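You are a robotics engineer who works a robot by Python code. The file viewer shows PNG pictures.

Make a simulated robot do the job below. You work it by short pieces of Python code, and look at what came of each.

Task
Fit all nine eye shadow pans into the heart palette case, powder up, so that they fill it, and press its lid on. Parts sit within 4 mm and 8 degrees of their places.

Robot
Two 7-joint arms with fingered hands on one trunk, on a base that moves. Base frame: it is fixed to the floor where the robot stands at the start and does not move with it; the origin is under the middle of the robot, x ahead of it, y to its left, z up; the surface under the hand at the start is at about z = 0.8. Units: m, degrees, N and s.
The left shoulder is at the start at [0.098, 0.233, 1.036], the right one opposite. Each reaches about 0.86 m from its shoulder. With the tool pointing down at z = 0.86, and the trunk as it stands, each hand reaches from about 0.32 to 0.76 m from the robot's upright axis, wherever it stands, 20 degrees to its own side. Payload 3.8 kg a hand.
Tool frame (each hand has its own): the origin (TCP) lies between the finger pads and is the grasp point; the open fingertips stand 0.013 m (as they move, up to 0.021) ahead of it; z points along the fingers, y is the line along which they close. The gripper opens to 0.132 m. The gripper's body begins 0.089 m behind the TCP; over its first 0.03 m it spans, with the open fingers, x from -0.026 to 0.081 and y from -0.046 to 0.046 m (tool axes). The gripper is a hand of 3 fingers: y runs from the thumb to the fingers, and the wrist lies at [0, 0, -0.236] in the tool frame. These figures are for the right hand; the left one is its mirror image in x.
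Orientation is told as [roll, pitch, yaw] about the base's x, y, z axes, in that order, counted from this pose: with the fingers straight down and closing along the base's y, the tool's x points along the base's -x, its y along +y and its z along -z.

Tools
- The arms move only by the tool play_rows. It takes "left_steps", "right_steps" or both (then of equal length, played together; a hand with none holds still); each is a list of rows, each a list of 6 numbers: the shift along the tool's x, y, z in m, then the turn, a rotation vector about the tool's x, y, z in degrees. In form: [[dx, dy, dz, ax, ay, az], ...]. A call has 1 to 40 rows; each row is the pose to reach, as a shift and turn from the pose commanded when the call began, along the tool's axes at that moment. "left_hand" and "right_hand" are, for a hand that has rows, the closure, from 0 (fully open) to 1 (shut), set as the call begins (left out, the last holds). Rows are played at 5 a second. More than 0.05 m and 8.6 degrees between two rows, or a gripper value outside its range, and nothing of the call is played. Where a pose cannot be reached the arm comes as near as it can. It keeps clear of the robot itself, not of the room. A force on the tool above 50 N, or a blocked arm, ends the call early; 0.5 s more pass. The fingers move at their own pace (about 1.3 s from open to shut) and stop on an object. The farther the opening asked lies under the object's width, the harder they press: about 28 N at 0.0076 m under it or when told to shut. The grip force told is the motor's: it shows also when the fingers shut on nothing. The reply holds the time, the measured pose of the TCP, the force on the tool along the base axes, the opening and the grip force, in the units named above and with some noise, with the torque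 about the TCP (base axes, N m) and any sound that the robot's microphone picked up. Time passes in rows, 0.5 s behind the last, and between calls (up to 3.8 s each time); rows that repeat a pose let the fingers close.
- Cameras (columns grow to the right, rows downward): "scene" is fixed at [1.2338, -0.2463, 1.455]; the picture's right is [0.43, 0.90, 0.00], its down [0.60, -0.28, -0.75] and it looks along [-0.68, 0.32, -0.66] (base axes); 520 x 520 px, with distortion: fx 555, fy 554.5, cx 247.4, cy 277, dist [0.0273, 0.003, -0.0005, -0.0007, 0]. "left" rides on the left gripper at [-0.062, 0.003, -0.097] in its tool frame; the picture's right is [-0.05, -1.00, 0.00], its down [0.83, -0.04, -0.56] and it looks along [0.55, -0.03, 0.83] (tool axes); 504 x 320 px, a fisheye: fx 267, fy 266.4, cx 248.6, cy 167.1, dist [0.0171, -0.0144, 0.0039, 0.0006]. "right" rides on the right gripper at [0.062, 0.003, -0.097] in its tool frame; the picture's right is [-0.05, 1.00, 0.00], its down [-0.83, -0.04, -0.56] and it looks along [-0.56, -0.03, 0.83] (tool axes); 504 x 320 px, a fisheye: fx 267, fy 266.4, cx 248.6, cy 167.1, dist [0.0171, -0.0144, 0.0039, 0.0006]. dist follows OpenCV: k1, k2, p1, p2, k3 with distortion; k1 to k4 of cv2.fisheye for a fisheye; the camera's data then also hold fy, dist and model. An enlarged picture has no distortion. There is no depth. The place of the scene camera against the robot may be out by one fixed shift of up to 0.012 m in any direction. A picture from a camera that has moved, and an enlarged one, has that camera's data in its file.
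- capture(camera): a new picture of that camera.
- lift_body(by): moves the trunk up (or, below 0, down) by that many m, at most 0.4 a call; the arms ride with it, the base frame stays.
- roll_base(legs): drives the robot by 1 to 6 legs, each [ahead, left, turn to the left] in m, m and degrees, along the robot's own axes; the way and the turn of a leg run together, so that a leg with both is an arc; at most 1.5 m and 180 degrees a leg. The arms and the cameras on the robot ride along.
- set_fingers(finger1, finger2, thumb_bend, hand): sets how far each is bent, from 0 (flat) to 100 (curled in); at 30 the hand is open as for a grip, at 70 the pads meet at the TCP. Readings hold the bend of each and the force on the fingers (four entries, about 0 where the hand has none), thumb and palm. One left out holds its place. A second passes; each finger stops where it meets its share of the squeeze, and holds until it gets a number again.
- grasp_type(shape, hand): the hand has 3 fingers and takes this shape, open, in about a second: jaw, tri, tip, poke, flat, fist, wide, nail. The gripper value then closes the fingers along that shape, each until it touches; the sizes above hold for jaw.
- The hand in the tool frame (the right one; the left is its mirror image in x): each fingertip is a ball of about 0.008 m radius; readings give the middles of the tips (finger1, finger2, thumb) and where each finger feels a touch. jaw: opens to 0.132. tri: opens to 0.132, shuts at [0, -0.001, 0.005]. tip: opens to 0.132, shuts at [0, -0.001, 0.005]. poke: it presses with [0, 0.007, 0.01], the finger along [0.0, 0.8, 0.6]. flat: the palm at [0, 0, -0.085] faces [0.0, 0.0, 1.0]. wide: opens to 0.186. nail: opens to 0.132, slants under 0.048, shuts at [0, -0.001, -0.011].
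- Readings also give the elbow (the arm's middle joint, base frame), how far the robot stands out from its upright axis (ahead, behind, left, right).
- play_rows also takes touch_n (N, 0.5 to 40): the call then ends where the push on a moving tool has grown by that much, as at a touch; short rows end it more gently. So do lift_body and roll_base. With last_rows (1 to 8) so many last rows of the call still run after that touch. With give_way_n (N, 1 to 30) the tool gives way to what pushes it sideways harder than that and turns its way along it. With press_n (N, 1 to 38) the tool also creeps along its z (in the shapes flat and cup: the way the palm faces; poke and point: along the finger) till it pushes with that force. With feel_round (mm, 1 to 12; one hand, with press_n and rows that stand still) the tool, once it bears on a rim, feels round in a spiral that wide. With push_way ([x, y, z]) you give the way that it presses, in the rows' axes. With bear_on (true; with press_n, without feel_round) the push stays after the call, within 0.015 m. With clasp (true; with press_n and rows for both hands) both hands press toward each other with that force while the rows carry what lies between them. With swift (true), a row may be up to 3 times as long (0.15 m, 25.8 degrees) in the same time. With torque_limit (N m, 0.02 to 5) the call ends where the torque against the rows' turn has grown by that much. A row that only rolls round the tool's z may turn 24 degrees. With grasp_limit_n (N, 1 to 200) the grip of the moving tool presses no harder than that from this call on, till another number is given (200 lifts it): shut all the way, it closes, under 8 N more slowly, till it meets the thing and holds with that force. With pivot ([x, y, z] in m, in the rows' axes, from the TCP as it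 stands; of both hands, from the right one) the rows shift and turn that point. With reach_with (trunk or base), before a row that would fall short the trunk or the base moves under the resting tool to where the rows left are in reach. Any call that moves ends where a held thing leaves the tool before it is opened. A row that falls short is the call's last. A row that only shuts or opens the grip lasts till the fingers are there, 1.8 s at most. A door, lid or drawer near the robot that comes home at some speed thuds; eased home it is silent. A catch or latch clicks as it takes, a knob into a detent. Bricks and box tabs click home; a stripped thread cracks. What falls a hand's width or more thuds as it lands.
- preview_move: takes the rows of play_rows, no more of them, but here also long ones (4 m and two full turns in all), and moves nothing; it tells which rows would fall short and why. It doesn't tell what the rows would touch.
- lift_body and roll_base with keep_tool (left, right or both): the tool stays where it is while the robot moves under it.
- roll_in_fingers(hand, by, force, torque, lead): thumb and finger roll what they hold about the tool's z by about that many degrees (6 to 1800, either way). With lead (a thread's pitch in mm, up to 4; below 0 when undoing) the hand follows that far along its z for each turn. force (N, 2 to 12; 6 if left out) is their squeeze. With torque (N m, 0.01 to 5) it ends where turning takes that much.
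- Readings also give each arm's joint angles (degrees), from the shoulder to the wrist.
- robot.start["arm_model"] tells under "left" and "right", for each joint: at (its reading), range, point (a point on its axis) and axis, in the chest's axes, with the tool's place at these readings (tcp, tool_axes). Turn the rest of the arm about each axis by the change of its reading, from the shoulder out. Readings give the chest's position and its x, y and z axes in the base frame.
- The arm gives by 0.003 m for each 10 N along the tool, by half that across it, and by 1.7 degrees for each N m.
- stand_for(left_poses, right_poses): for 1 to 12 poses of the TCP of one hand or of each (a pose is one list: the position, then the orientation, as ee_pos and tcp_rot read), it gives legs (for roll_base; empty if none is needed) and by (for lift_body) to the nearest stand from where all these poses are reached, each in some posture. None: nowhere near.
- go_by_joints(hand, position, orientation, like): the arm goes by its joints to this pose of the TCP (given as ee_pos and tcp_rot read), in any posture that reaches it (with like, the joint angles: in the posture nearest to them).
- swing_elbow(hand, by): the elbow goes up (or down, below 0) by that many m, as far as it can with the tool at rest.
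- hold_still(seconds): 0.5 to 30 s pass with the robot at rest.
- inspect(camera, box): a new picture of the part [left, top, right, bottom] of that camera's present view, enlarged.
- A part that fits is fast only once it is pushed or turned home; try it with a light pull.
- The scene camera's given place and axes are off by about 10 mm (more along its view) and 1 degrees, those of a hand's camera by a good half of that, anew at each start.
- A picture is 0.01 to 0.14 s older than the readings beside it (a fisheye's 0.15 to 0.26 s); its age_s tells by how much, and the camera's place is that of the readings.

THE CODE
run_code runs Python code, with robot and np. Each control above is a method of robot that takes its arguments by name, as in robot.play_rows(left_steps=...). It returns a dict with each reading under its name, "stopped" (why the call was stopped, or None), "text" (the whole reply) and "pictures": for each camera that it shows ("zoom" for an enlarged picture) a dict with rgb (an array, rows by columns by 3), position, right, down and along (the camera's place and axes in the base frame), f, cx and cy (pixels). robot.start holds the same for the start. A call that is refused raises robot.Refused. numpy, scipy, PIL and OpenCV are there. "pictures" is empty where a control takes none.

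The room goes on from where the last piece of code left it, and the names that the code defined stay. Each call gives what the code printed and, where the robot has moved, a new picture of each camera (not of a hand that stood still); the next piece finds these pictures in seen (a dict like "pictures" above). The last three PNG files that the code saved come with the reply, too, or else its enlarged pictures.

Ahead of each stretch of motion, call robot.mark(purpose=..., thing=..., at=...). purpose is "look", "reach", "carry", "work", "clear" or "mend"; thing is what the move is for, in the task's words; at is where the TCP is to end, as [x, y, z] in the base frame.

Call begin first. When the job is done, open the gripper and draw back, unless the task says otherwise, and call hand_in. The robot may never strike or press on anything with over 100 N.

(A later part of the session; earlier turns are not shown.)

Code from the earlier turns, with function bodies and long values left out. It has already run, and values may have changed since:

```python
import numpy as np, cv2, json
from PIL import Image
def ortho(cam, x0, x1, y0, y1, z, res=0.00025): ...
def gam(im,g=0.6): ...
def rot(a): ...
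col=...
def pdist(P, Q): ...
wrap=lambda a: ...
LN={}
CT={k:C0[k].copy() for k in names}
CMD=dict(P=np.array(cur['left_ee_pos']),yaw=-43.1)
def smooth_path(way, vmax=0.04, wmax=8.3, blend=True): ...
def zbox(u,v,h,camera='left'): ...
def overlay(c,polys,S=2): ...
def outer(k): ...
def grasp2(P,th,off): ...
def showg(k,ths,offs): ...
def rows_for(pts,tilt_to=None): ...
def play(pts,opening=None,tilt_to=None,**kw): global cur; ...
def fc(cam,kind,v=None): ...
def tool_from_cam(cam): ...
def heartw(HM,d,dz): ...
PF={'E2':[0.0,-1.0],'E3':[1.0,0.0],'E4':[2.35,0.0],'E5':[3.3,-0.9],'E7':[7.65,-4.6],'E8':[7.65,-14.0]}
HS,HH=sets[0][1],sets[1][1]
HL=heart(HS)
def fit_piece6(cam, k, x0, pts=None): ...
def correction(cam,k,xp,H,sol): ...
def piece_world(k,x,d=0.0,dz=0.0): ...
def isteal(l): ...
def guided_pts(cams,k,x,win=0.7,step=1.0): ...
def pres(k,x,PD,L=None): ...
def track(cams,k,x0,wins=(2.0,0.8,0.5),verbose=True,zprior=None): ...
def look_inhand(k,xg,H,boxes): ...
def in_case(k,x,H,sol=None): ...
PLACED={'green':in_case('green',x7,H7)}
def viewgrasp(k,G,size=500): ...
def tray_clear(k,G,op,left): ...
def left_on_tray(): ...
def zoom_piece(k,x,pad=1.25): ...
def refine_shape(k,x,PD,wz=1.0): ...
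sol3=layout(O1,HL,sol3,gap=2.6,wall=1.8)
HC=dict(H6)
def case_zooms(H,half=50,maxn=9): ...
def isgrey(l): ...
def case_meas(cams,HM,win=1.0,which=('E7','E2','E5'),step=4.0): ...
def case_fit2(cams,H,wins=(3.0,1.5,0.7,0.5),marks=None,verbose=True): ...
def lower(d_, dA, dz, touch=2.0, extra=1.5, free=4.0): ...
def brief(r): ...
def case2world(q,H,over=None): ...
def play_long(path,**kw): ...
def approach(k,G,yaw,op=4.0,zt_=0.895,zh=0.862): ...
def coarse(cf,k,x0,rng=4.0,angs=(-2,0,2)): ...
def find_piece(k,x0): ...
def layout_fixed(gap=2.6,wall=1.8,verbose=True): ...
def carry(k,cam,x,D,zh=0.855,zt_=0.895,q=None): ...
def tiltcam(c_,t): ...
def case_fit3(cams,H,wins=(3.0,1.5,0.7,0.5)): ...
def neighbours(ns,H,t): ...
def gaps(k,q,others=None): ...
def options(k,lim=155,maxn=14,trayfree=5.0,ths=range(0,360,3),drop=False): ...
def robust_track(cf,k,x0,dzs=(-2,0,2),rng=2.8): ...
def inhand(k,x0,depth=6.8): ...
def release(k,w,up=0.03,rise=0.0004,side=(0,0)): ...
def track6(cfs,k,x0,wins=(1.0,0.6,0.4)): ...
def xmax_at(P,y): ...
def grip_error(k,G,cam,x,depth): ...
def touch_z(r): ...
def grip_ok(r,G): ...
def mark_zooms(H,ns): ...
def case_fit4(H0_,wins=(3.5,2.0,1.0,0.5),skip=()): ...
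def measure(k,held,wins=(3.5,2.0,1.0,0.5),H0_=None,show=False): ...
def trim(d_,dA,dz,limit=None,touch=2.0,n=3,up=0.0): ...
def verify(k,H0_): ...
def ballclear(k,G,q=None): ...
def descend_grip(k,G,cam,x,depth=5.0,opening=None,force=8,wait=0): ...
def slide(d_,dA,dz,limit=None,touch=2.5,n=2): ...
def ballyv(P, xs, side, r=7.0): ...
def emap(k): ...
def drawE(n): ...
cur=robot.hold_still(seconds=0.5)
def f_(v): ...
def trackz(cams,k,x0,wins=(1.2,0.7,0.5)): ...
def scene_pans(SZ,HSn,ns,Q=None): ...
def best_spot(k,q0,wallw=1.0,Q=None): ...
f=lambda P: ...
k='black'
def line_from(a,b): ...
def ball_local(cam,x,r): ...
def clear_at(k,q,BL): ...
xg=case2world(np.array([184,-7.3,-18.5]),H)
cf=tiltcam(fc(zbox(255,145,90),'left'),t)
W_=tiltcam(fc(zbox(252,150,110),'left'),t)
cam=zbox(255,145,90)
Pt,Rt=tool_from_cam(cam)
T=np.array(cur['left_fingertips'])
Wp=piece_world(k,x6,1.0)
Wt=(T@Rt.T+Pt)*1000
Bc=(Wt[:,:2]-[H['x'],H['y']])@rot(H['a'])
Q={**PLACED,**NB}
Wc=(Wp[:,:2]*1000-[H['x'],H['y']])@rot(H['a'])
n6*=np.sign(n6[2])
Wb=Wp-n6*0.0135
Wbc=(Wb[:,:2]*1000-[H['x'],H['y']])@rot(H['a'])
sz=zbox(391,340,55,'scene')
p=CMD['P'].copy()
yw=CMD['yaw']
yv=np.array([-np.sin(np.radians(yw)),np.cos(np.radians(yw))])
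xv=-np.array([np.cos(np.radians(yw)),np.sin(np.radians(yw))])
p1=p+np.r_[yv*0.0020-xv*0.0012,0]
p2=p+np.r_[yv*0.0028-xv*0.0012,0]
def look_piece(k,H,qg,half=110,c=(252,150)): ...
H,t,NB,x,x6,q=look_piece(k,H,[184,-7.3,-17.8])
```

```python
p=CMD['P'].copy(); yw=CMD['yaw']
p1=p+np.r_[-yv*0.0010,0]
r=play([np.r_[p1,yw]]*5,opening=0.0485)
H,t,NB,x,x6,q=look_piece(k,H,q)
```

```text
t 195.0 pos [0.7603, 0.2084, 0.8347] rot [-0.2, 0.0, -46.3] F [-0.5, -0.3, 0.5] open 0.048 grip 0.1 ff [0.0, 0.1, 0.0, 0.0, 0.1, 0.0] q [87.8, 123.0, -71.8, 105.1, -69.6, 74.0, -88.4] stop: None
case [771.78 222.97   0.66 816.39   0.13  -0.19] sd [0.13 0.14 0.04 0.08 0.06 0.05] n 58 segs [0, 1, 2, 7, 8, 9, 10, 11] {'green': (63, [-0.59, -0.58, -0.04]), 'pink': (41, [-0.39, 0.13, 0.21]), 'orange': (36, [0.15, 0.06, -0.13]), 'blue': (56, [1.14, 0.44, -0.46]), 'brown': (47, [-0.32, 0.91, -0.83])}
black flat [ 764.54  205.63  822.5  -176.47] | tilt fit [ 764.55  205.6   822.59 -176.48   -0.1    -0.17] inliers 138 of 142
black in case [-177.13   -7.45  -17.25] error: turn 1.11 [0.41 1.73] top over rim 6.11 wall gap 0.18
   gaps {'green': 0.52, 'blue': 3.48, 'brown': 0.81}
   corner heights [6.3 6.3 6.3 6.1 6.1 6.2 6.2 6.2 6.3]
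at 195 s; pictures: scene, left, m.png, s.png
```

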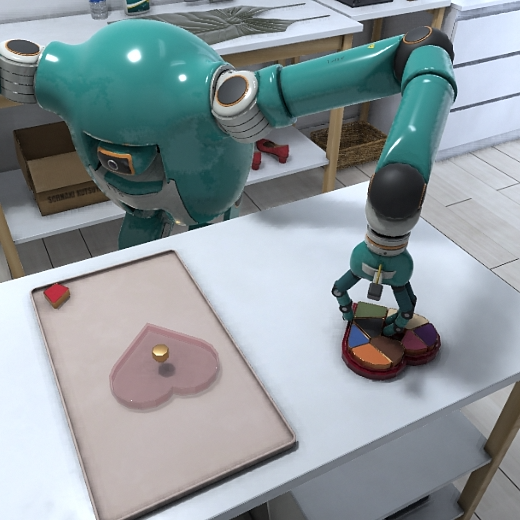

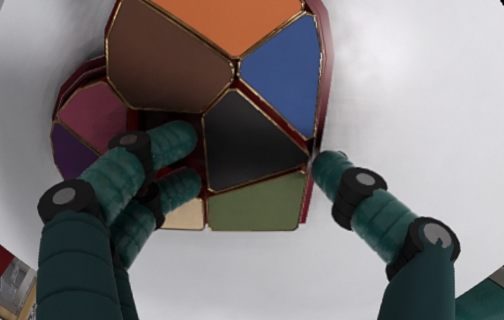

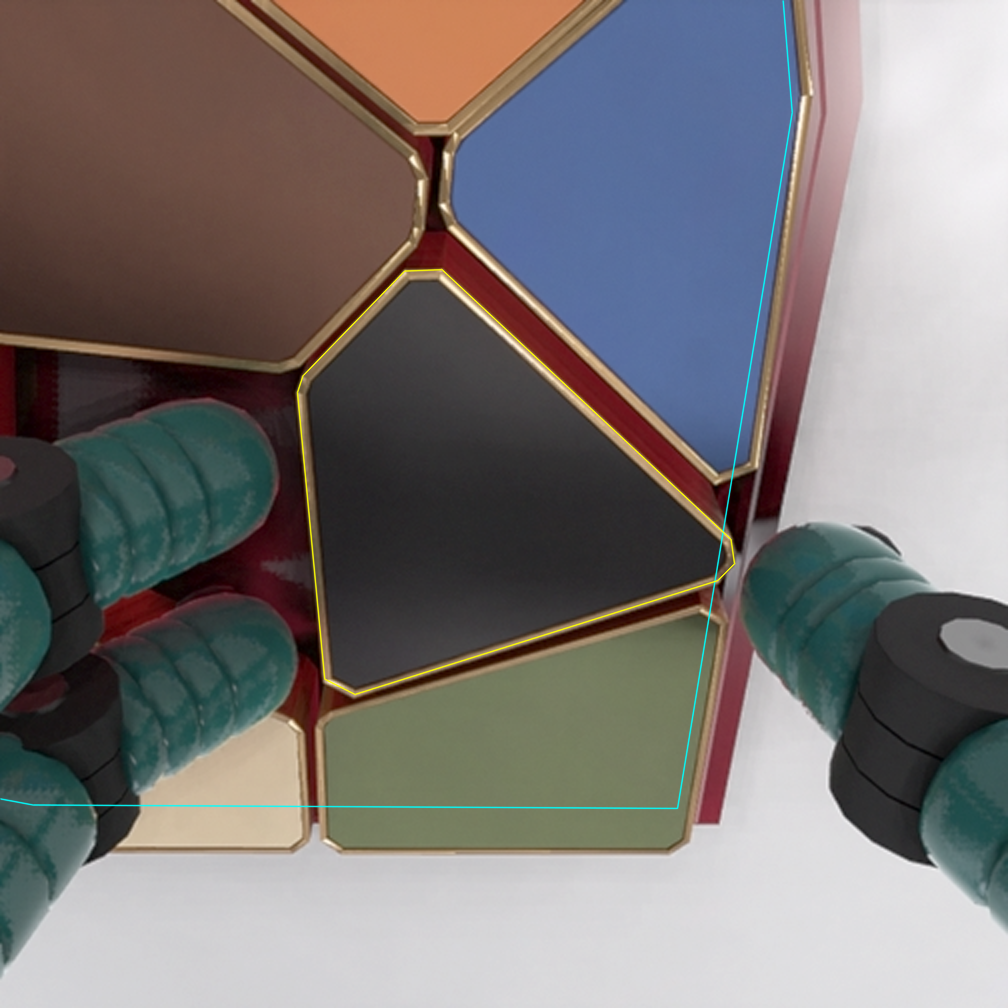

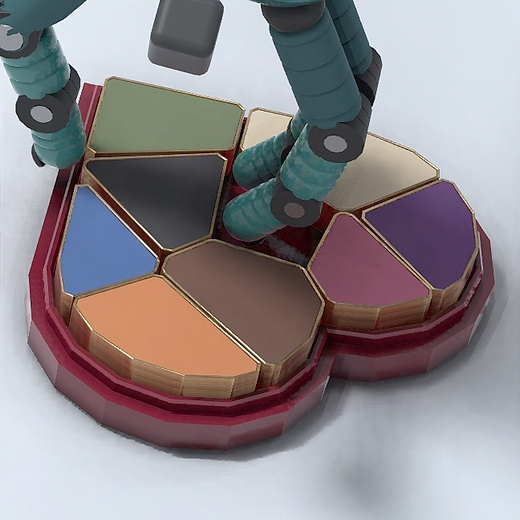

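```python
LNblack0=LN['black'].copy(); LN['black']=LNblack0.copy(); LN['black'][:,1]*=0.993
cf=tiltcam(fc(zbox(252,150,90),'left'),t)
xb,x6,PD=robust_track(cf,'black',case2world(q,H)); qb=in_case('black',xb,H)
Q={**PLACED,**NB,'black':qb}
cw=tiltcam(fc(zbox(185,205,45),'left'),t)
xc,PDc=trackz([cw],'cream',case2world(PLACED['cream']+[0,0,1.0],H),wins=(1.8,1.0,0.6)); qc=in_case('cream',xc,H); print(len(PDc))
SZ=[fc(zbox(u,v,30,'scene'),'scene') for u,v in ((370,325),(370,355),(412,322),(412,350),(391,338))]
outS=scene_pans(SZ,HS,list(Q),Q=Q)
Image.fromarray(overlay(dict(cw,rgb=gam(cw['rgb'],0.75)),[(piece_world('cream',xc,1.0),(255,255,0))],2)).save('m.png')
```

```text
black flat [ 764.92  205.3   823.37 -176.49] | tilt fit [ 764.97  205.21  823.64 -176.5    -0.3    -0.5 ] inliers 131 of 140
black in case [-177.14   -7.07  -17.58] error: turn 1.10 [0.79 1.4 ] top over rim 6.98 wall gap 0.38
cream in case [145.37   5.78  44.81] error: turn -0.03 [-0.66  0.25] top over rim 7.20 wall gap -0.10
45
   green [-100.61  -33.07    2.42] noted [-100.28  -32.8     2.22] good 161 of 239 edges 7 wall -0.26
   purple [-170.25   46.05   50.54] noted [-170.21   46.02   50.28] good 171 of 282 edges 4 wall -0.22
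   cream [145.48   5.74  44.92] noted [145.37   5.38  43.71] good 195 of 239 edges 8 wall -0.23
   pink [64.51 52.6  23.53] noted [64.83 52.83 23.14] good 187 of 318 edges 5 wall 1.50
   orange [168.69  42.06 -53.87] noted [168.42  42.2  -54.08] good 235 of 337 edges 8 wall 0.24
   blue [-166.59    5.2   -51.96] noted [-166.85    5.46  -52.07] good 165 of 273 edges 3 wall -0.33
   brown [ 30.95  47.75 -16.03] noted [ 30.69  47.91 -16.19] good 354 of 468 edges 7 wall 0.11
   black [-176.99   -7.19  -17.48] noted [-177.14   -7.07  -17.58] good 238 of 322 edges 7 wall 0.36
at 195 s; pictures: m.png
```

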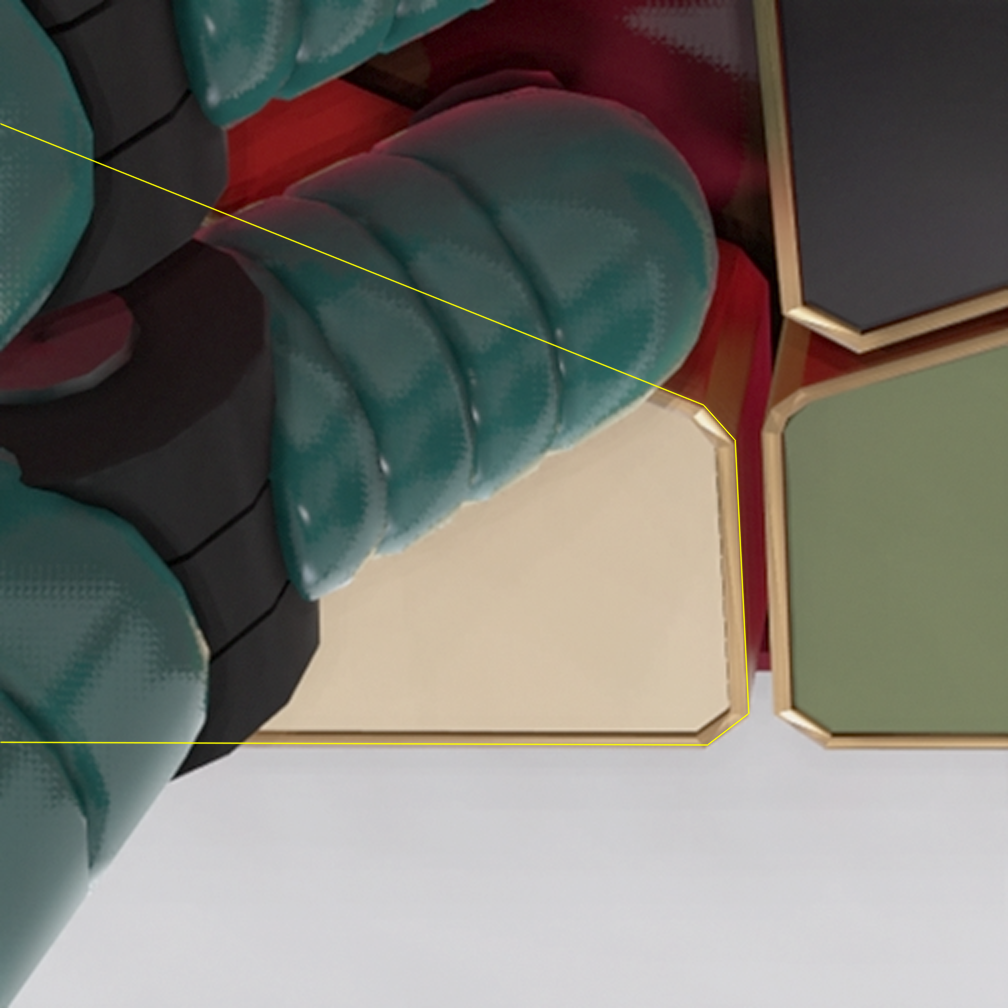

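```python
Q['cream']=qc
for n in Q:
    a=np.array(Q[n],float); b_=outS[n].copy(); b_[0]=a[0]+wrap(b_[0]-a[0]); PLACED[n]=0.5*(a+b_)
qr=best_spot('red',np.array([183.,14.5,7.0])); sol3['red']=qr; sol3['black']=PLACED['black'].copy()
def drawlay(extra=None,balls=None):
    S=5.5; size=900
    im=np.full((size,size,3),255,np.uint8)
    f=lambda P:np.round(np.c_[size/2-P[:,1]*S,size/2-(P[:,0]-8)*S]*16).astype(np.int32)
    cv2.polylines(im,[f(HL)],True,(0,0,0),1,cv2.LINE_AA,4)
    for n,q_ in list(PLACED.items())+(extra or []): cv2.fillPoly(im,[f(outer(n)@rot(q_[0]).T+q_[1:])],col[n],cv2.LINE_AA,4)
    for b_ in (balls if balls is not None else []): cv2.circle(im,tuple(int(v) for v in f(np.array([b_]))[0]),int(8*S*16),(0,160,160),2,cv2.LINE_AA,4)
    Image.fromarray(im).save('lay.png')
Pt,Rt=tool_from_cam(zbox(255,145,90)); T=np.array(cur['left_fingertips'])
Wt=(T@Rt.T+Pt)*1000; Bc=(Wt[:,:2]-[H['x'],H['y']])@rot(H['a']); print('tips in case',Bc.round(1),(Wt[:,2]-H['zr']).round(1))
drawlay([('red',qr)],Bc)
```

```text
best [183.66  15.06   7.59] {'green': 2.76, 'purple': 9.52, 'cream': 0.63, 'pink': 0.61, 'orange': 27.27, 'blue': 23.26, 'brown': 0.72, 'black': 0.55, 'wall': 19.99}
tips in case [[ 21.5  -2.1]
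 [  4.2  15. ]
 [-35.8 -38.9]] [12.1 13.  14.5]
at 195 s; pictures: lay.png
```

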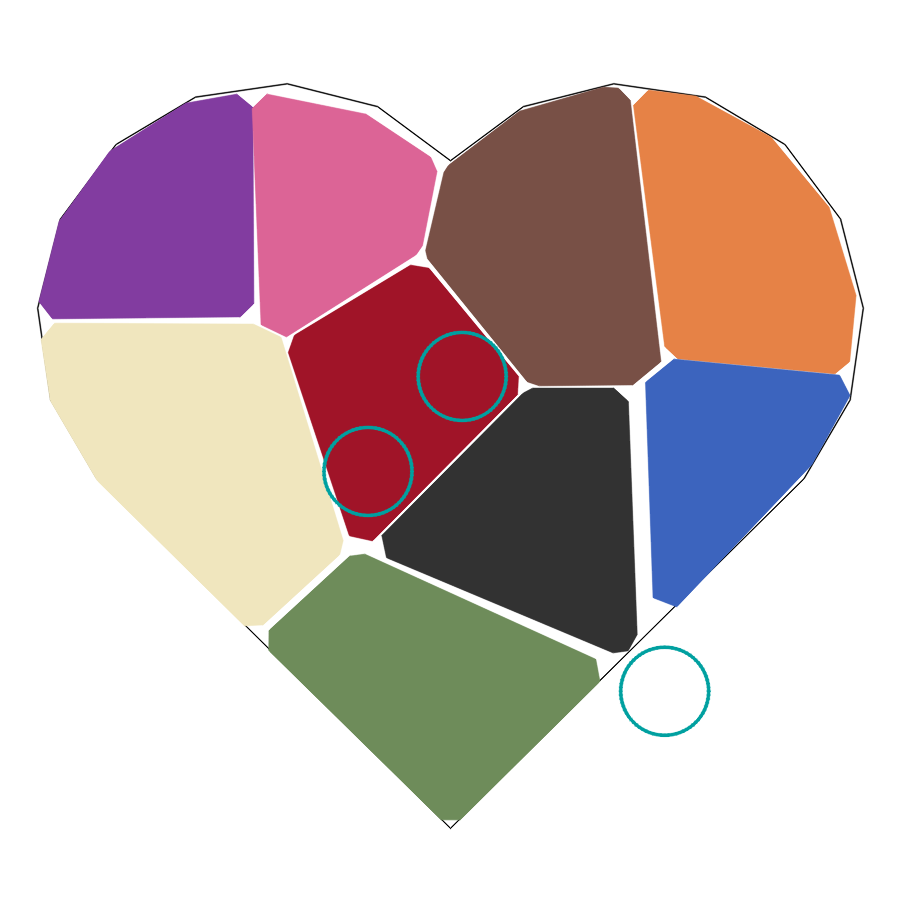

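```python
k='red'; G=grasp2(outer(k),42,3.0); op=4.0
tray_clear(k,G,op,left_on_tray())
p=CT[k]+G['ctr']/1000; p0=CMD['P'].copy(); y0=CMD['yaw']; yaw=-48.0
robot.mark(purpose='reach',thing='red eye shadow pan',at=[float(p[0]),float(p[1]),0.824])
u=(p-p0[:2]); u/=np.linalg.norm(u)
way=[(p0,y0),(p0+[0,0,0.035],y0),(np.r_[p0[:2]+u*0.05,0.895],y0),(np.r_[p-u*0.02,0.895],yaw),(np.r_[p,0.862],yaw)]
path=smooth_path(way,vmax=0.04,wmax=8.5); path+=[path[-1]]*3; print(len(path),'rows', np.round(path[:4],4))
rows,_=rows_for([np.r_[p,0.862,yaw],np.r_[p,0.822,yaw]],[0,0]); pv=robot.preview_move(left_steps=rows); print(pv['text'])
assert 'every row is in reach' in pv['text']
r=play_long(path,tilt_to=[0,0])
cam,cf,x,PD=find_piece(k,np.r_[CT[k]*1000,817,0])
Ln=refine_shape(k,x,PD)
Image.fromarray(overlay(dict(cf,rgb=gam(cf['rgb'],0.7)),[(piece_world(k,x,1.0),(255,255,0))],2)).save('m.png')
```

```text
clearance: rim 5.4 lid 150.4 {}
21 rows [[  0.7607   0.2075   0.8456 -46.4113]
 [  0.7589   0.205    0.8668 -46.4113]
 [  0.7442   0.183    0.8846 -46.4118]
 [  0.724    0.1528   0.8946 -46.469 ]]
every row is in reach
left fingertips at the last pose, as now bent (base frame): [[0.497, -0.222, 0.818], [0.481, -0.204, 0.819], [0.439, -0.257, 0.82]]
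t 199.3 pos [0.4655, -0.2352, 0.8636] rot [-0.1, -0.1, -47.7] F [-0.2, -0.9, 1.7] open 0.0484 grip 0.1 ff [0.0, 0.1, 0.0, 0.1, 0.1, 0.1] q [118.7, 44.3, -67.1, 101.3, -84.6, 97.2, -10.7] stop: None
red flat [ 466.68 -226.59  817.27   -0.07] 0.013 | tilt fit [ 466.67 -226.56  817.15   -0.06    0.06    0.28] 0.008 n 85
shape change [ 0.02  0.06  0.07 -0.01 -0.01  0.1   0.06  0.03] med 0.006
at 199 s; pictures: scene, left, m.png
```

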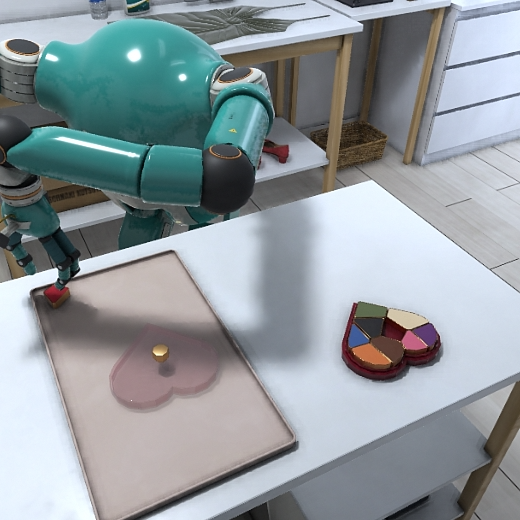

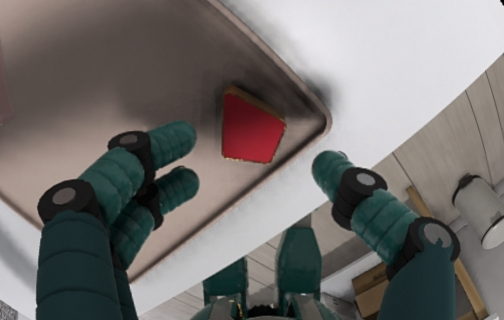

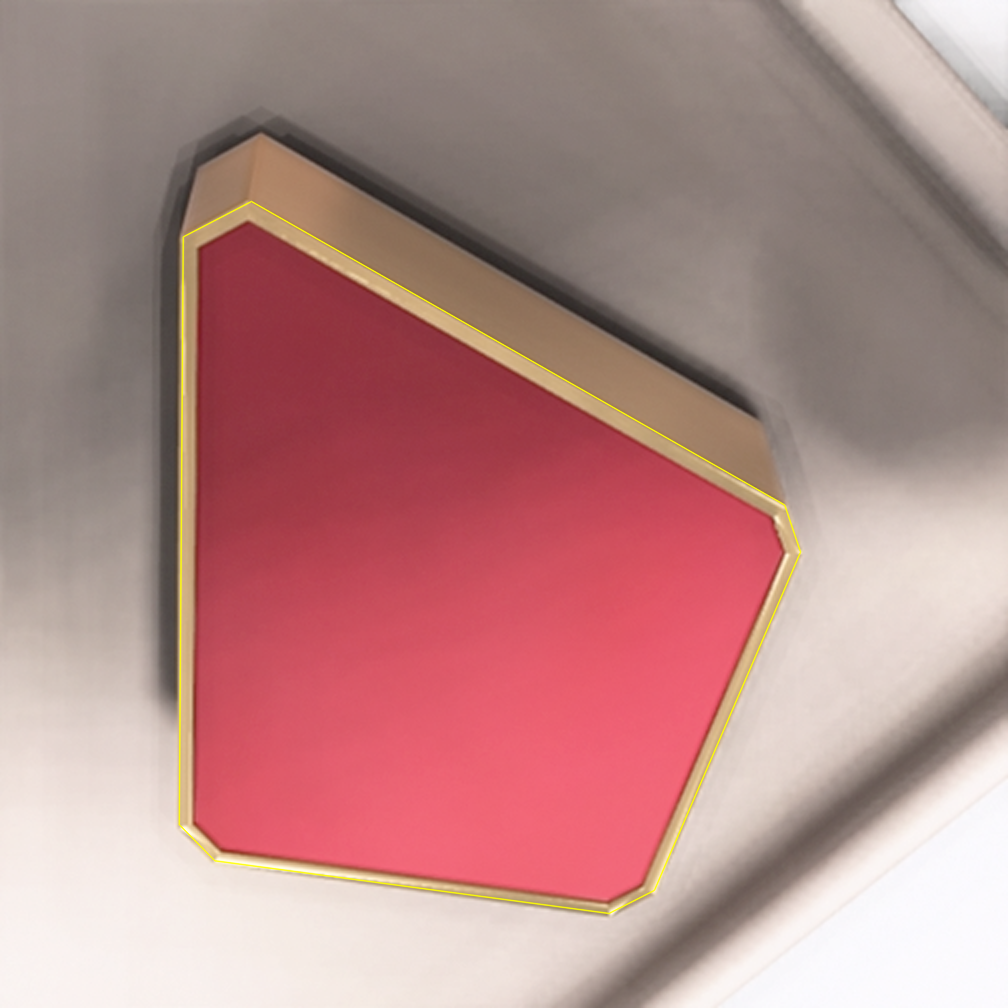

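```python
LN['red']=Ln; x,x6,PD=track([cf],k,x,wins=(0.6,0.4))
print(LN['red'].round(1)); print(outer('red').round(1))
showg('red',[39,42,45],[-3,-1.5,0,1.5,3,4.5])
cw=fc(zbox(270,135,85),'left')
ims=[]
for z in (0.804,0.810):
    x0_,x1_,y0_,y1_=0.42,0.52,-0.28,-0.18; res=0.0002
    o=gam(ortho(cw,x0_,x1_,y0_,y1_,z,res),0.7).copy()
    f=lambda P:np.round(np.c_[(y1_-P[:,1]/1000)/res,(x1_-P[:,0]/1000)/res]).astype(np.int32)
    cv2.polylines(o,[f(outer(k)@rot(x[3]).T+x[:2])],True,(255,255,0),1)
    for off,c_ in ((0.0,(0,255,0)),(3.0,(0,255,255))):
        G=grasp2(outer(k),42,off); B=(G['balls']+G['yv']*np.array([[3],[3],[-3]]))@rot(x[3]).T+x[:2]
        for b_ in f(B): cv2.circle(o,tuple(int(v) for v in b_),int(0.008/res),c_,1)
    ims.append(o)
Image.fromarray(np.hstack(ims)).save('m.png')
```

```text
red flat [ 466.68 -226.59  817.27   -0.07] 0.006 | tilt fit [ 466.69 -226.59  817.27   -0.06   -0.01    0.01] 0.006 n 86
[[-144.    18.4    1. ]
 [-103.3   25.3    0. ]
 [ -62.5   21.6    1. ]
 [ -23.5   23.2    0. ]
 [  14.6   16.3    1. ]
 [  72.1   23.4    0. ]
 [ 131.8   10.8    1. ]
 [ 173.5   18.6    0. ]]
[[ -5.1  20.3]
 [-25.8   5.3]
 [-26.6   2.1]
 [-15.1 -19.8]
 [-12.2 -21.1]
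 [ 21.7 -12.3]
 [ 23.   -8. ]
 [ -1.9  19.9]]
39 -3.0: dy 1.2 w 34.3 [ -3  -3 -11] | -1.5: dy 1.2 w 34.7 [ -3  -3 -11] | 0.0: dy 1.2 w 35.1 [ -3  -3 -11] | 1.5: dy 1.2 w 35.5 [ -3  -3 -11] | 3.0: dy 1.2 w 35.8 [ -3  -3 -11] | 4.5: dy 1.2 w 36.2 [-3 -3 -8]
42 -3.0: dy -0.1 w 34.7 [  0   0 -14] | -1.5: dy -0.1 w 35.1 [  0   0 -14] | 0.0: dy -0.1 w 35.5 [  0   0 -14] | 1.5: dy -0.1 w 35.9 [  0   0 -14] | 3.0: dy -0.1 w 36.2 [ 0  0 -9] | 4.5: dy -0.1 w 36.3 [0 0 2]
45 -3.0: dy -1.3 w 35.2 [  3  -3 -17] | -1.5: dy -1.4 w 35.6 [  3   3 -17] | 0.0: dy -1.4 w 36.0 [  3   3 -17] | 1.5: dy -1.4 w 36.4 [  3   3 -11] | 3.0: dy -1.4 w 36.4 [3 3 0] | 4.5: dy -1.4 w 36.2 [ 3  3 11]
at 199 s; pictures: m.png
```

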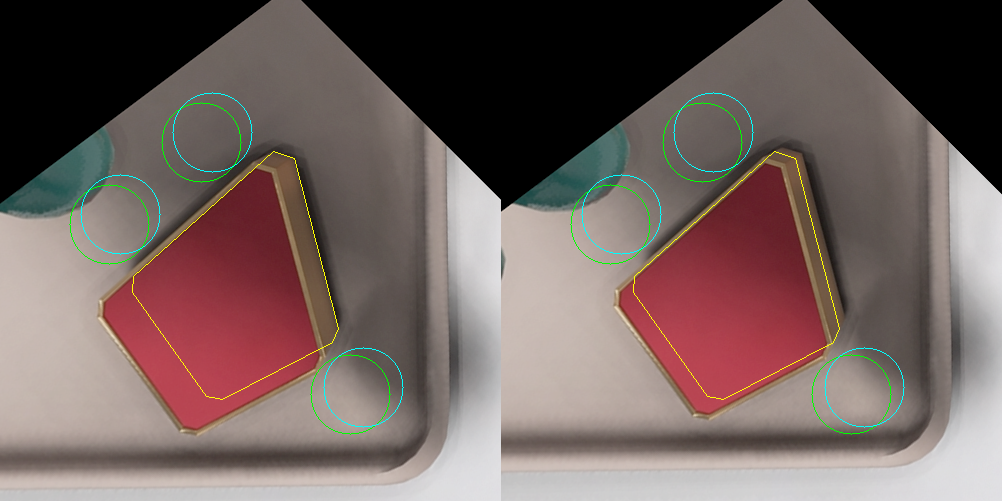

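```python
G=grasp2(outer(k),42,2.6)
res=descend_grip(k,G,cam,x,depth=6.5,opening=(G['w']+7.0)/1000)
if res:
    r,x2=res
    print('grip ok',grip_ok(r,G), r['left_touch'])
    cam,cf,x,PD=inhand(k,x2,6.5)
    d,dA=grip_error(k,G,cam,x,6.5); print('in-hand error',(d*1000).round(2),dA)
    Image.fromarray(overlay(dict(cf,rgb=gam(cf['rgb'],0.7)),[(piece_world(k,x,1.0),(255,255,0))],2)).save('m.png')
```

```text
descend [ -1.8   1.3 -41.4] turn -0.24
t 201.0 pos [0.4616, -0.2319, 0.8221] rot [-0.1, -0.1, -48.1] F [0.2, 0.7, -0.3] open 0.0436 grip 0.1 ff [0.1, 0.0, 0.0, 0.0, 0.0, 0.0] q [114.9, 43.7, -69.3, 102.9, -88.7, 94.1, -10.4] stop: None
red flat [ 466.47 -226.2   815.32   -0.07] | tilt fit [ 466.56 -226.33  815.5    -0.17   -0.51   -0.46] inliers 88 of 91
pan top below TCP 7.6
left to go [ 1.5 -0.1 -1.1] turn 0.37
t 202.3 pos [0.4637, -0.2317, 0.8219] rot [-0.1, -0.1, -47.7] F [0.2, -0.8, -0.7] open 0.0327 grip 8.4 ff [3.5, 3.0, 0.1, 0.1, 6.3, 0.1] q [114.7, 44.0, -69.4, 103.0, -88.8, 94.0, -10.2] stop: None
['left_touch: [[-0.0115, 0.0186, 0.0043], [0.0107, 0.0183, 0.0042], [-0.0022, -0.0183, 0.0041]]']
grip ok True [[-0.0115, 0.0186, 0.0043], [0.0107, 0.0183, 0.0042], [-0.0022, -0.0183, 0.0041]]
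red flat [ 469.17 -225.1   817.72    1.29] | tilt fit [ 469.24 -225.17  817.84    1.71   -0.54    0.85] inliers 60 of 75
pan top below TCP 6.5
in-hand error [ 0.11 -0.36 -0.03] 1.100828706835273
at 202 s; pictures: scene, left, m.png
```

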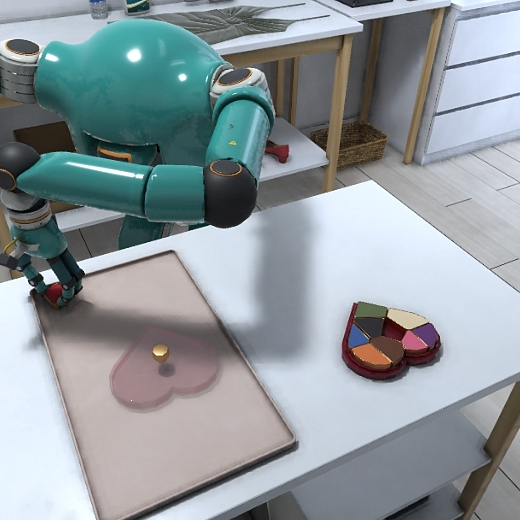

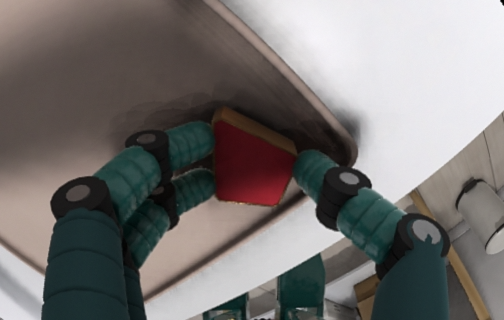

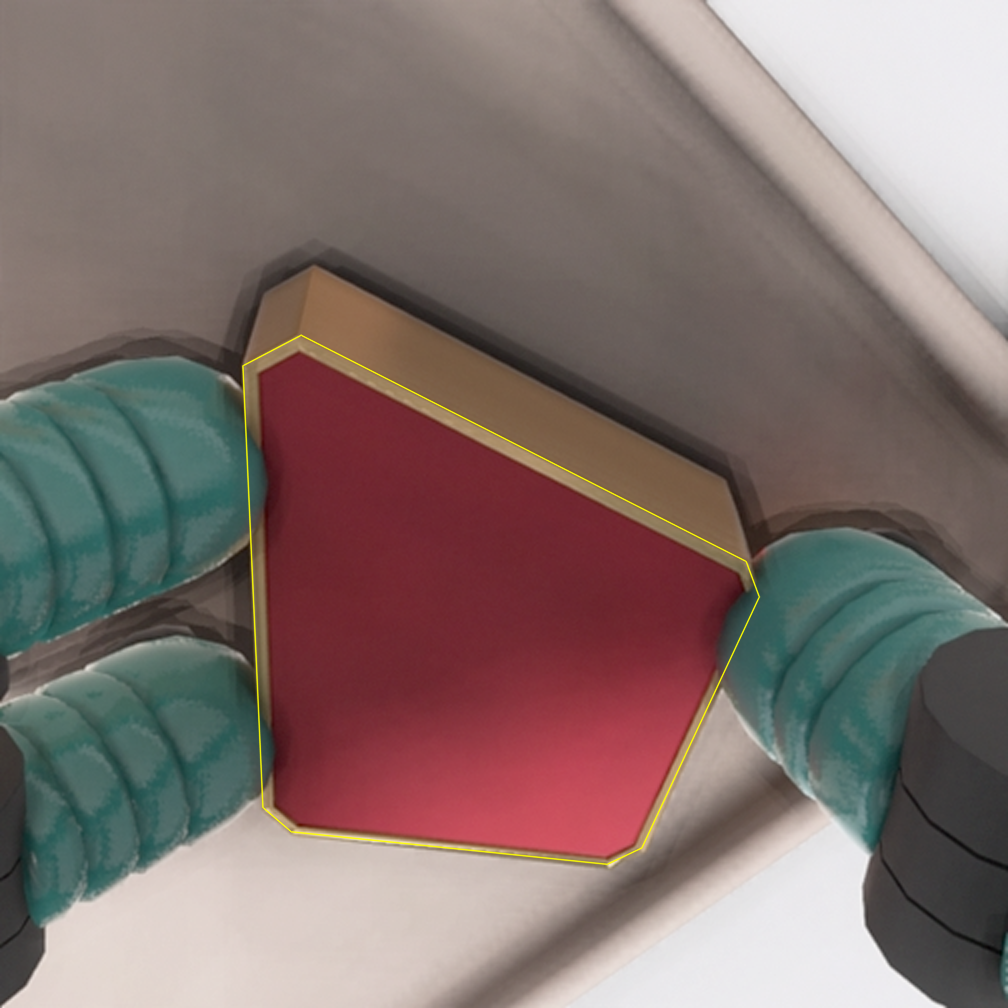

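```python
qr=best_spot('red',sol3['red']); sol3['red']=qr
HC.update(x=771.8,y=223.3,a=0.68)
held=carry(k,cam,x,183.0,zh=0.850,zt_=0.895,q=qr)
assert not cur['stopped']
cam,x,H,NB,held=measure(k,held,show=True)
d_,dA,hgt=correction(cam,k,x,H,{k:qr})
```

```text
best [183.5   15.05   7.61] {'green': 2.75, 'purple': 9.52, 'cream': 0.66, 'pink': 0.6, 'orange': 27.28, 'blue': 23.24, 'brown': 0.77, 'black': 0.55, 'wall': 19.94}
30 rows
t 208.4 pos [0.7898, 0.2388, 0.8509] rot [-0.1, -0.1, 134.8] F [-0.1, -0.1, -0.9] open 0.0326 grip 7.7 ff [3.9, 3.1, 0.0, 0.0, 6.6, 0.0] q [96.5, 122.4, -78.4, 96.7, -70.1, 79.0, 85.3] stop: None
case [772.51 222.19   0.62 818.1   -0.13  -0.28] sd [0.17 0.14 0.05 0.08 0.06 0.07] n 73 segs [0, 7, 8, 13, 14, 15, 17] {'green': (73, [-0.1, 0.07, -0.03]), 'purple': (45, [0.11, 0.17, -0.21]), 'cream': (80, [-0.23, 0.0, -0.09]), 'orange': (34, [-0.17, 0.1, -0.38]), 'brown': (38, [-0.04, 0.38, -0.36]), 'black': (29, [-0.08, 0.13, -0.08])}
moved in the hand [0.12 0.29 0.28 0.19]
red flat [ 787.32  232.74  847.43 -176.25] 0.023 | tilt fit [ 787.62  232.36  846.58 -175.84   -0.46   -1.01] 0.025 n 91
red in case [-176.87   14.92   10.39] error: turn -0.37 [-0.14  2.78] top over rim 29.32 wall gap 20.77
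   gaps {'green': 2.5, 'cream': -2.08, 'pink': -0.82, 'brown': 3.58, 'black': 2.31}
shift [ 0.13 -2.77] turn 0.37 pan top over rim 29.3
at 208 s; pictures: scene, left, m.png
```

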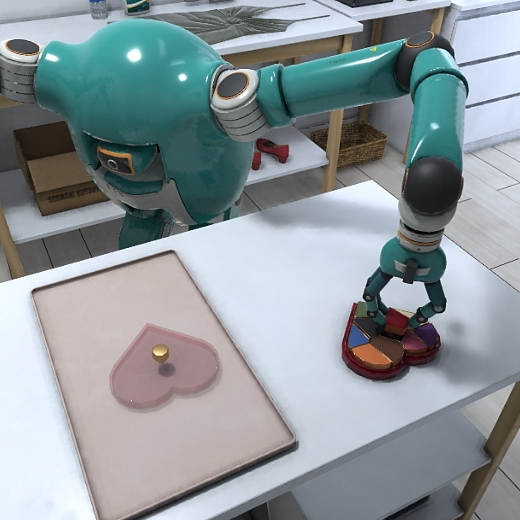

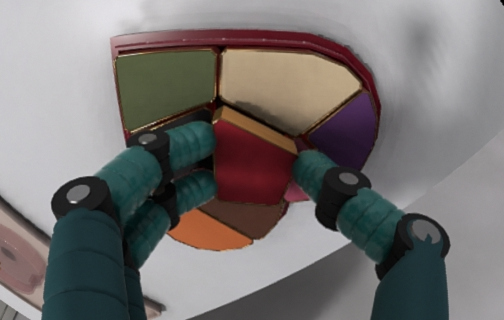

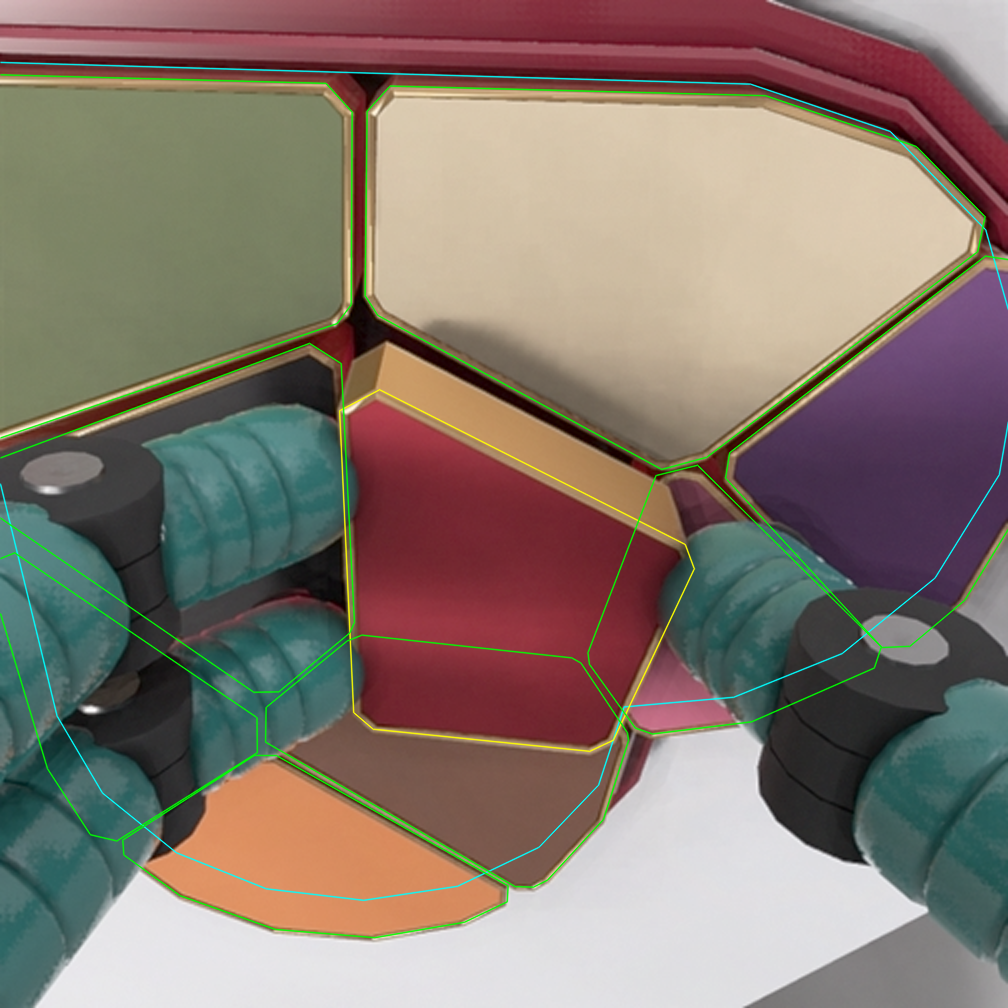

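```python
r=slide(d_,dA,6.8,n=3)
cam,x,H,NB,held=measure(k,held,wins=(2.5,1.5,0.7,0.5),H0_=H,show=True)
d_,dA,hgt=correction(cam,k,x,H,{k:qr})
q=in_case(k,x,H)
def scene_check(k,q,over,x,H,cam):
    SZ=[fc(zbox(396,322,22,'scene'),'scene')]
    Pc=(np.array(cam['position'])*1000); ray=(x[:3]-Pc); ray/=-ray[2]
    rc=rot(H['a']).T@ray[:2]
    for dz in (-1.5,-0.75,0,0.75,1.5):
        qq=q+np.r_[0,-rc*dz]
        xs,PD=trackz(SZ,k,case2world(qq,HS,over+dz),wins=(1.5,0.8,0.5))
        qs=np.r_[wrap(xs[3]-HS['a']),rot(HS['a']).T@(xs[:2]-[HS['x'],HS['y']])]
        print('dz',dz,'hand',qq.round(2),'scene',qs.round(2),'diff',(qs-qq).round(2),len(PD))
    Image.fromarray(overlay(dict(SZ[0],rgb=gam(SZ[0]['rgb'],0.7)),[(piece_world(k,xs,1.0),(255,255,0))],2)).save('s.png')
scene_check(k,q,hgt,x,H,cam)
```

```text
t 211.2 pos [0.7894, 0.2361, 0.8437] rot [0.0, -0.1, 135.3] F [0.1, -0.4, -0.1] open 0.0326 grip 8.0 ff [3.8, 3.1, 0.0, 0.0, 6.8, 0.1] q [95.7, 121.9, -78.9, 97.0, -70.2, 77.6, 86.2] stop: None
['left_mean force: [-0.34, -0.08, -0.26]', 'left_touch: [[-0.0125, 0.017, 0.0047], [0.0115, 0.0175, 0.0052], [-0.0004, -0.0177, 0.0036]]']
case [772.55 223.15   0.66 818.1   -0.09  -0.16] sd [0.15 0.16 0.06 0.08 0.07 0.06] n 46 segs [0, 7, 8, 13, 14, 15, 17] {'green': (73, [-0.15, 0.02, -0.06]), 'purple': (43, [0.1, 0.28, -0.21]), 'cream': (80, [-0.26, 0.04, -0.11]), 'orange': (38, [-0.09, 0.15, -0.36]), 'brown': (42, [-0.14, 0.27, -0.44]), 'black': (23, [-0.73, -0.22, -0.34])}
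moved in the hand [-0.01  0.02  0.06 -0.03]
red flat [ 787.48  230.88  839.09 -175.76] 0.023 | tilt fit [ 787.74  230.54  838.34 -175.32   -0.29   -1.02] 0.018 n 89
red in case [-176.41   15.02    7.55] error: turn 0.09 [-0.03 -0.05] top over rim 20.99 wall gap 19.96
   gaps {'green': 2.64, 'cream': 0.5, 'pink': 0.67, 'brown': 1.22, 'black': 0.58}
shift [0.04 0.05] turn -0.09 pan top over rim 21.0
red in case [-176.41   15.02    7.55] error: turn 0.09 [-0.03 -0.05] top over rim 20.99 wall gap 19.96
dz -1.5 hand [-176.41   15.65    6.86] scene [-169.09   14.87    5.98] diff [ 7.33 -0.78 -0.88] 42
dz -0.75 hand [-176.41   15.34    7.21] scene [-165.8    14.43    6.36] diff [10.61 -0.91 -0.85] 61
dz 0 hand [-176.41   15.02    7.55] scene [-176.02   14.47    8.43] diff [ 0.39 -0.55  0.88] 81
dz 0.75 hand [-176.41   14.7     7.9 ] scene [-176.07   14.99    7.87] diff [ 0.34  0.29 -0.03] 76
dz 1.5 hand [-176.41   14.38    8.24] scene [-176.12   15.51    7.32] diff [ 0.29  1.13 -0.93] 71
at 211 s; pictures: scene, left, m.png, s.png
```

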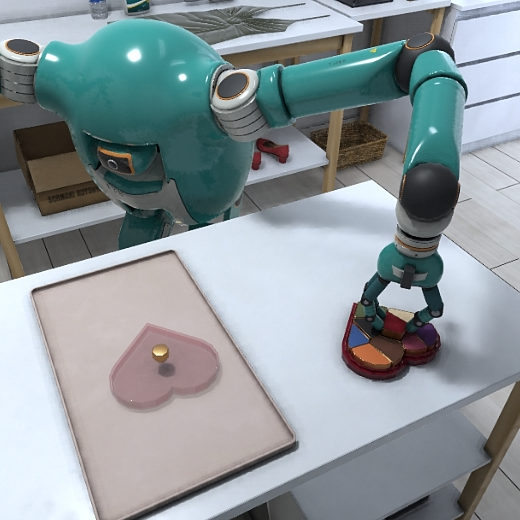

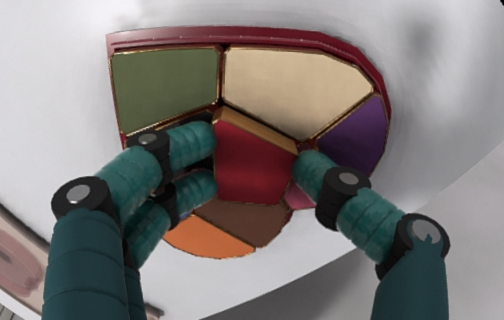

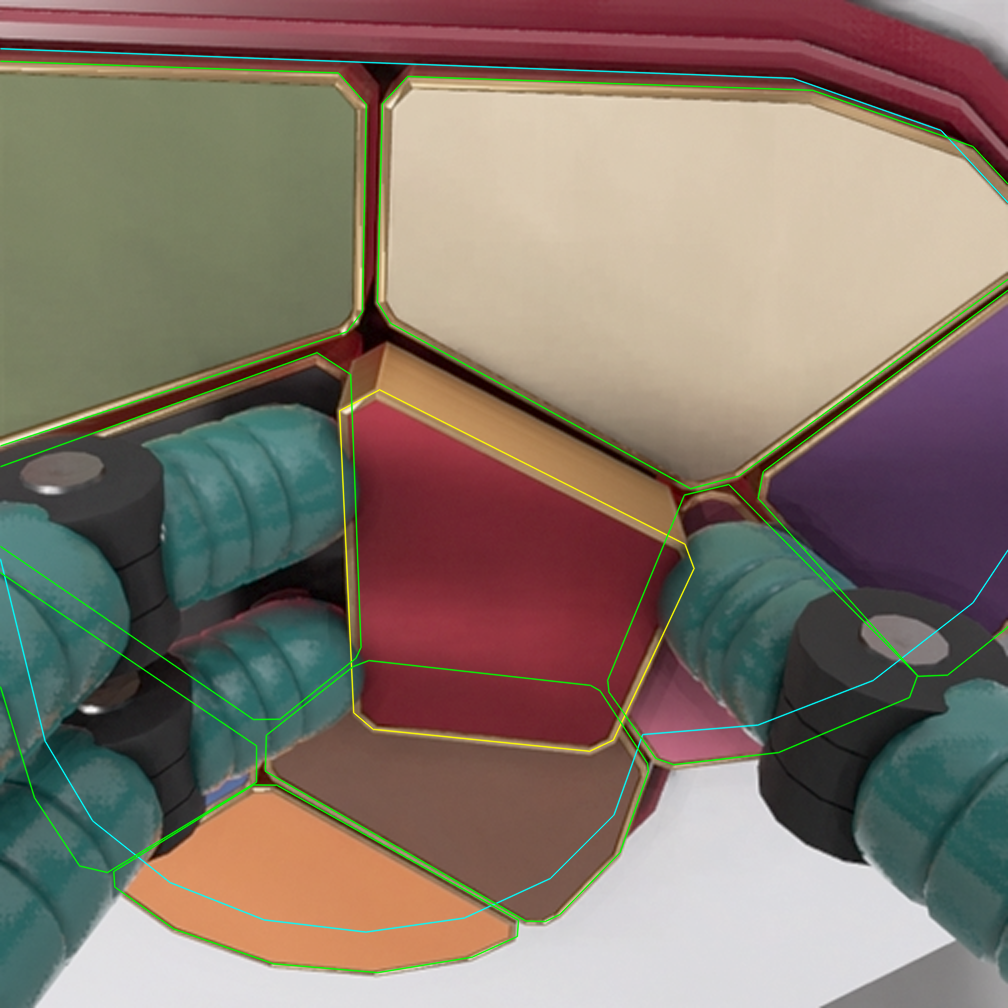

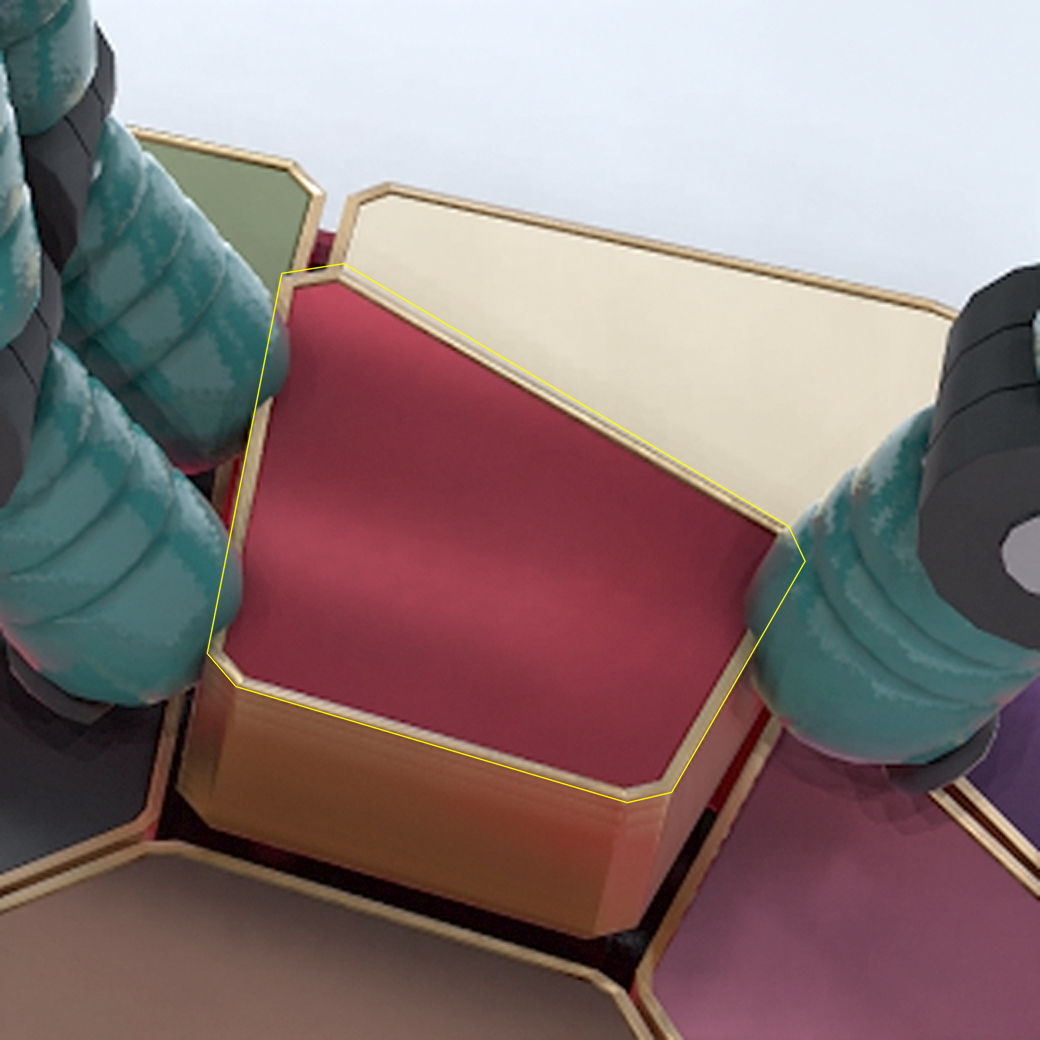

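```python
robot.mark(purpose='carry',thing='red eye shadow pan',at=[0.7897,0.2358,0.8395])
r=trim(np.array([0.0003,-0.0003]),-0.1,4.2,touch=1.5,n=3)
cam,x,H,NB,held=measure(k,held,wins=(2.5,1.5,0.7,0.5),H0_=H,show=True)
q=in_case(k,x,H); hgt=x[2]-H['zr']
scene_check(k,q,hgt,x,H,cam)
```

```text
t 213.5 pos [0.7896, 0.2331, 0.84] rot [0.1, -0.1, 135.3] F [-0.9, -0.5, -0.3] open 0.0323 grip 7.8 ff [4.4, 3.0, 0.0, 0.0, 6.9, 0.1] q [95.4, 121.6, -79.0, 97.2, -70.3, 77.1, 86.5] stop: stopped in row 9 (left hand): the force on the tool changed by as much as was asked; the c
['left_touch: [[-0.0105, 0.0175, 0.0059], [0.0113, 0.0171, 0.0055], [-0.0009, -0.0185, 0.0042]]']
case [772.54 221.91   0.72 817.98  -0.02  -0.15] sd [0.14 0.15 0.07 0.08 0.07 0.06] n 42 segs [0, 7, 8, 13, 14, 15, 17] {'green': (73, [-0.16, -0.02, -0.07]), 'purple': (46, [0.07, 0.25, -0.21]), 'cream': (80, [-0.23, 0.02, -0.16]), 'orange': (43, [-0.14, 0.17, -0.46]), 'brown': (42, [-0.14, 0.3, -0.47]), 'black': (17, [-0.93, -0.02, 0.56])}
moved in the hand [ 0.05  0.11 -0.    0.17]
red flat [ 787.25  228.25  835.94 -175.52] 0.024 | tilt fit [ 787.45  227.99  835.37 -175.2    -0.32   -0.69] 0.015 n 88
red in case [-176.24   14.78    6.15] error: turn 0.26 [-0.27 -1.46] top over rim 17.96 wall gap 19.97
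   gaps {'green': 2.79, 'cream': 1.69, 'pink': 1.65, 'brown': 0.29, 'black': -1.49}
red in case [-176.24   14.78    6.15] error: turn 0.26 [-0.27 -1.46] top over rim 17.96 wall gap 19.97
dz -1.5 hand [-176.24   15.42    5.46] scene [-170.33   14.84    4.69] diff [ 5.91 -0.57 -0.77] 40
dz -0.75 hand [-176.24   15.1     5.8 ] scene [-165.69   14.15    5.01] diff [10.55 -0.95 -0.79] 63
dz 0 hand [-176.24   14.78    6.15] scene [-176.02   14.24    7.08] diff [ 0.22 -0.54  0.93] 88
dz 0.75 hand [-176.24   14.46    6.49] scene [-174.35   14.83    5.98] diff [ 1.88  0.37 -0.52] 83
dz 1.5 hand [-176.24   14.15    6.84] scene [-176.1    15.28    5.97] diff [ 0.14  1.14 -0.87] 80
at 213 s; pictures: scene, m.png, s.png
```

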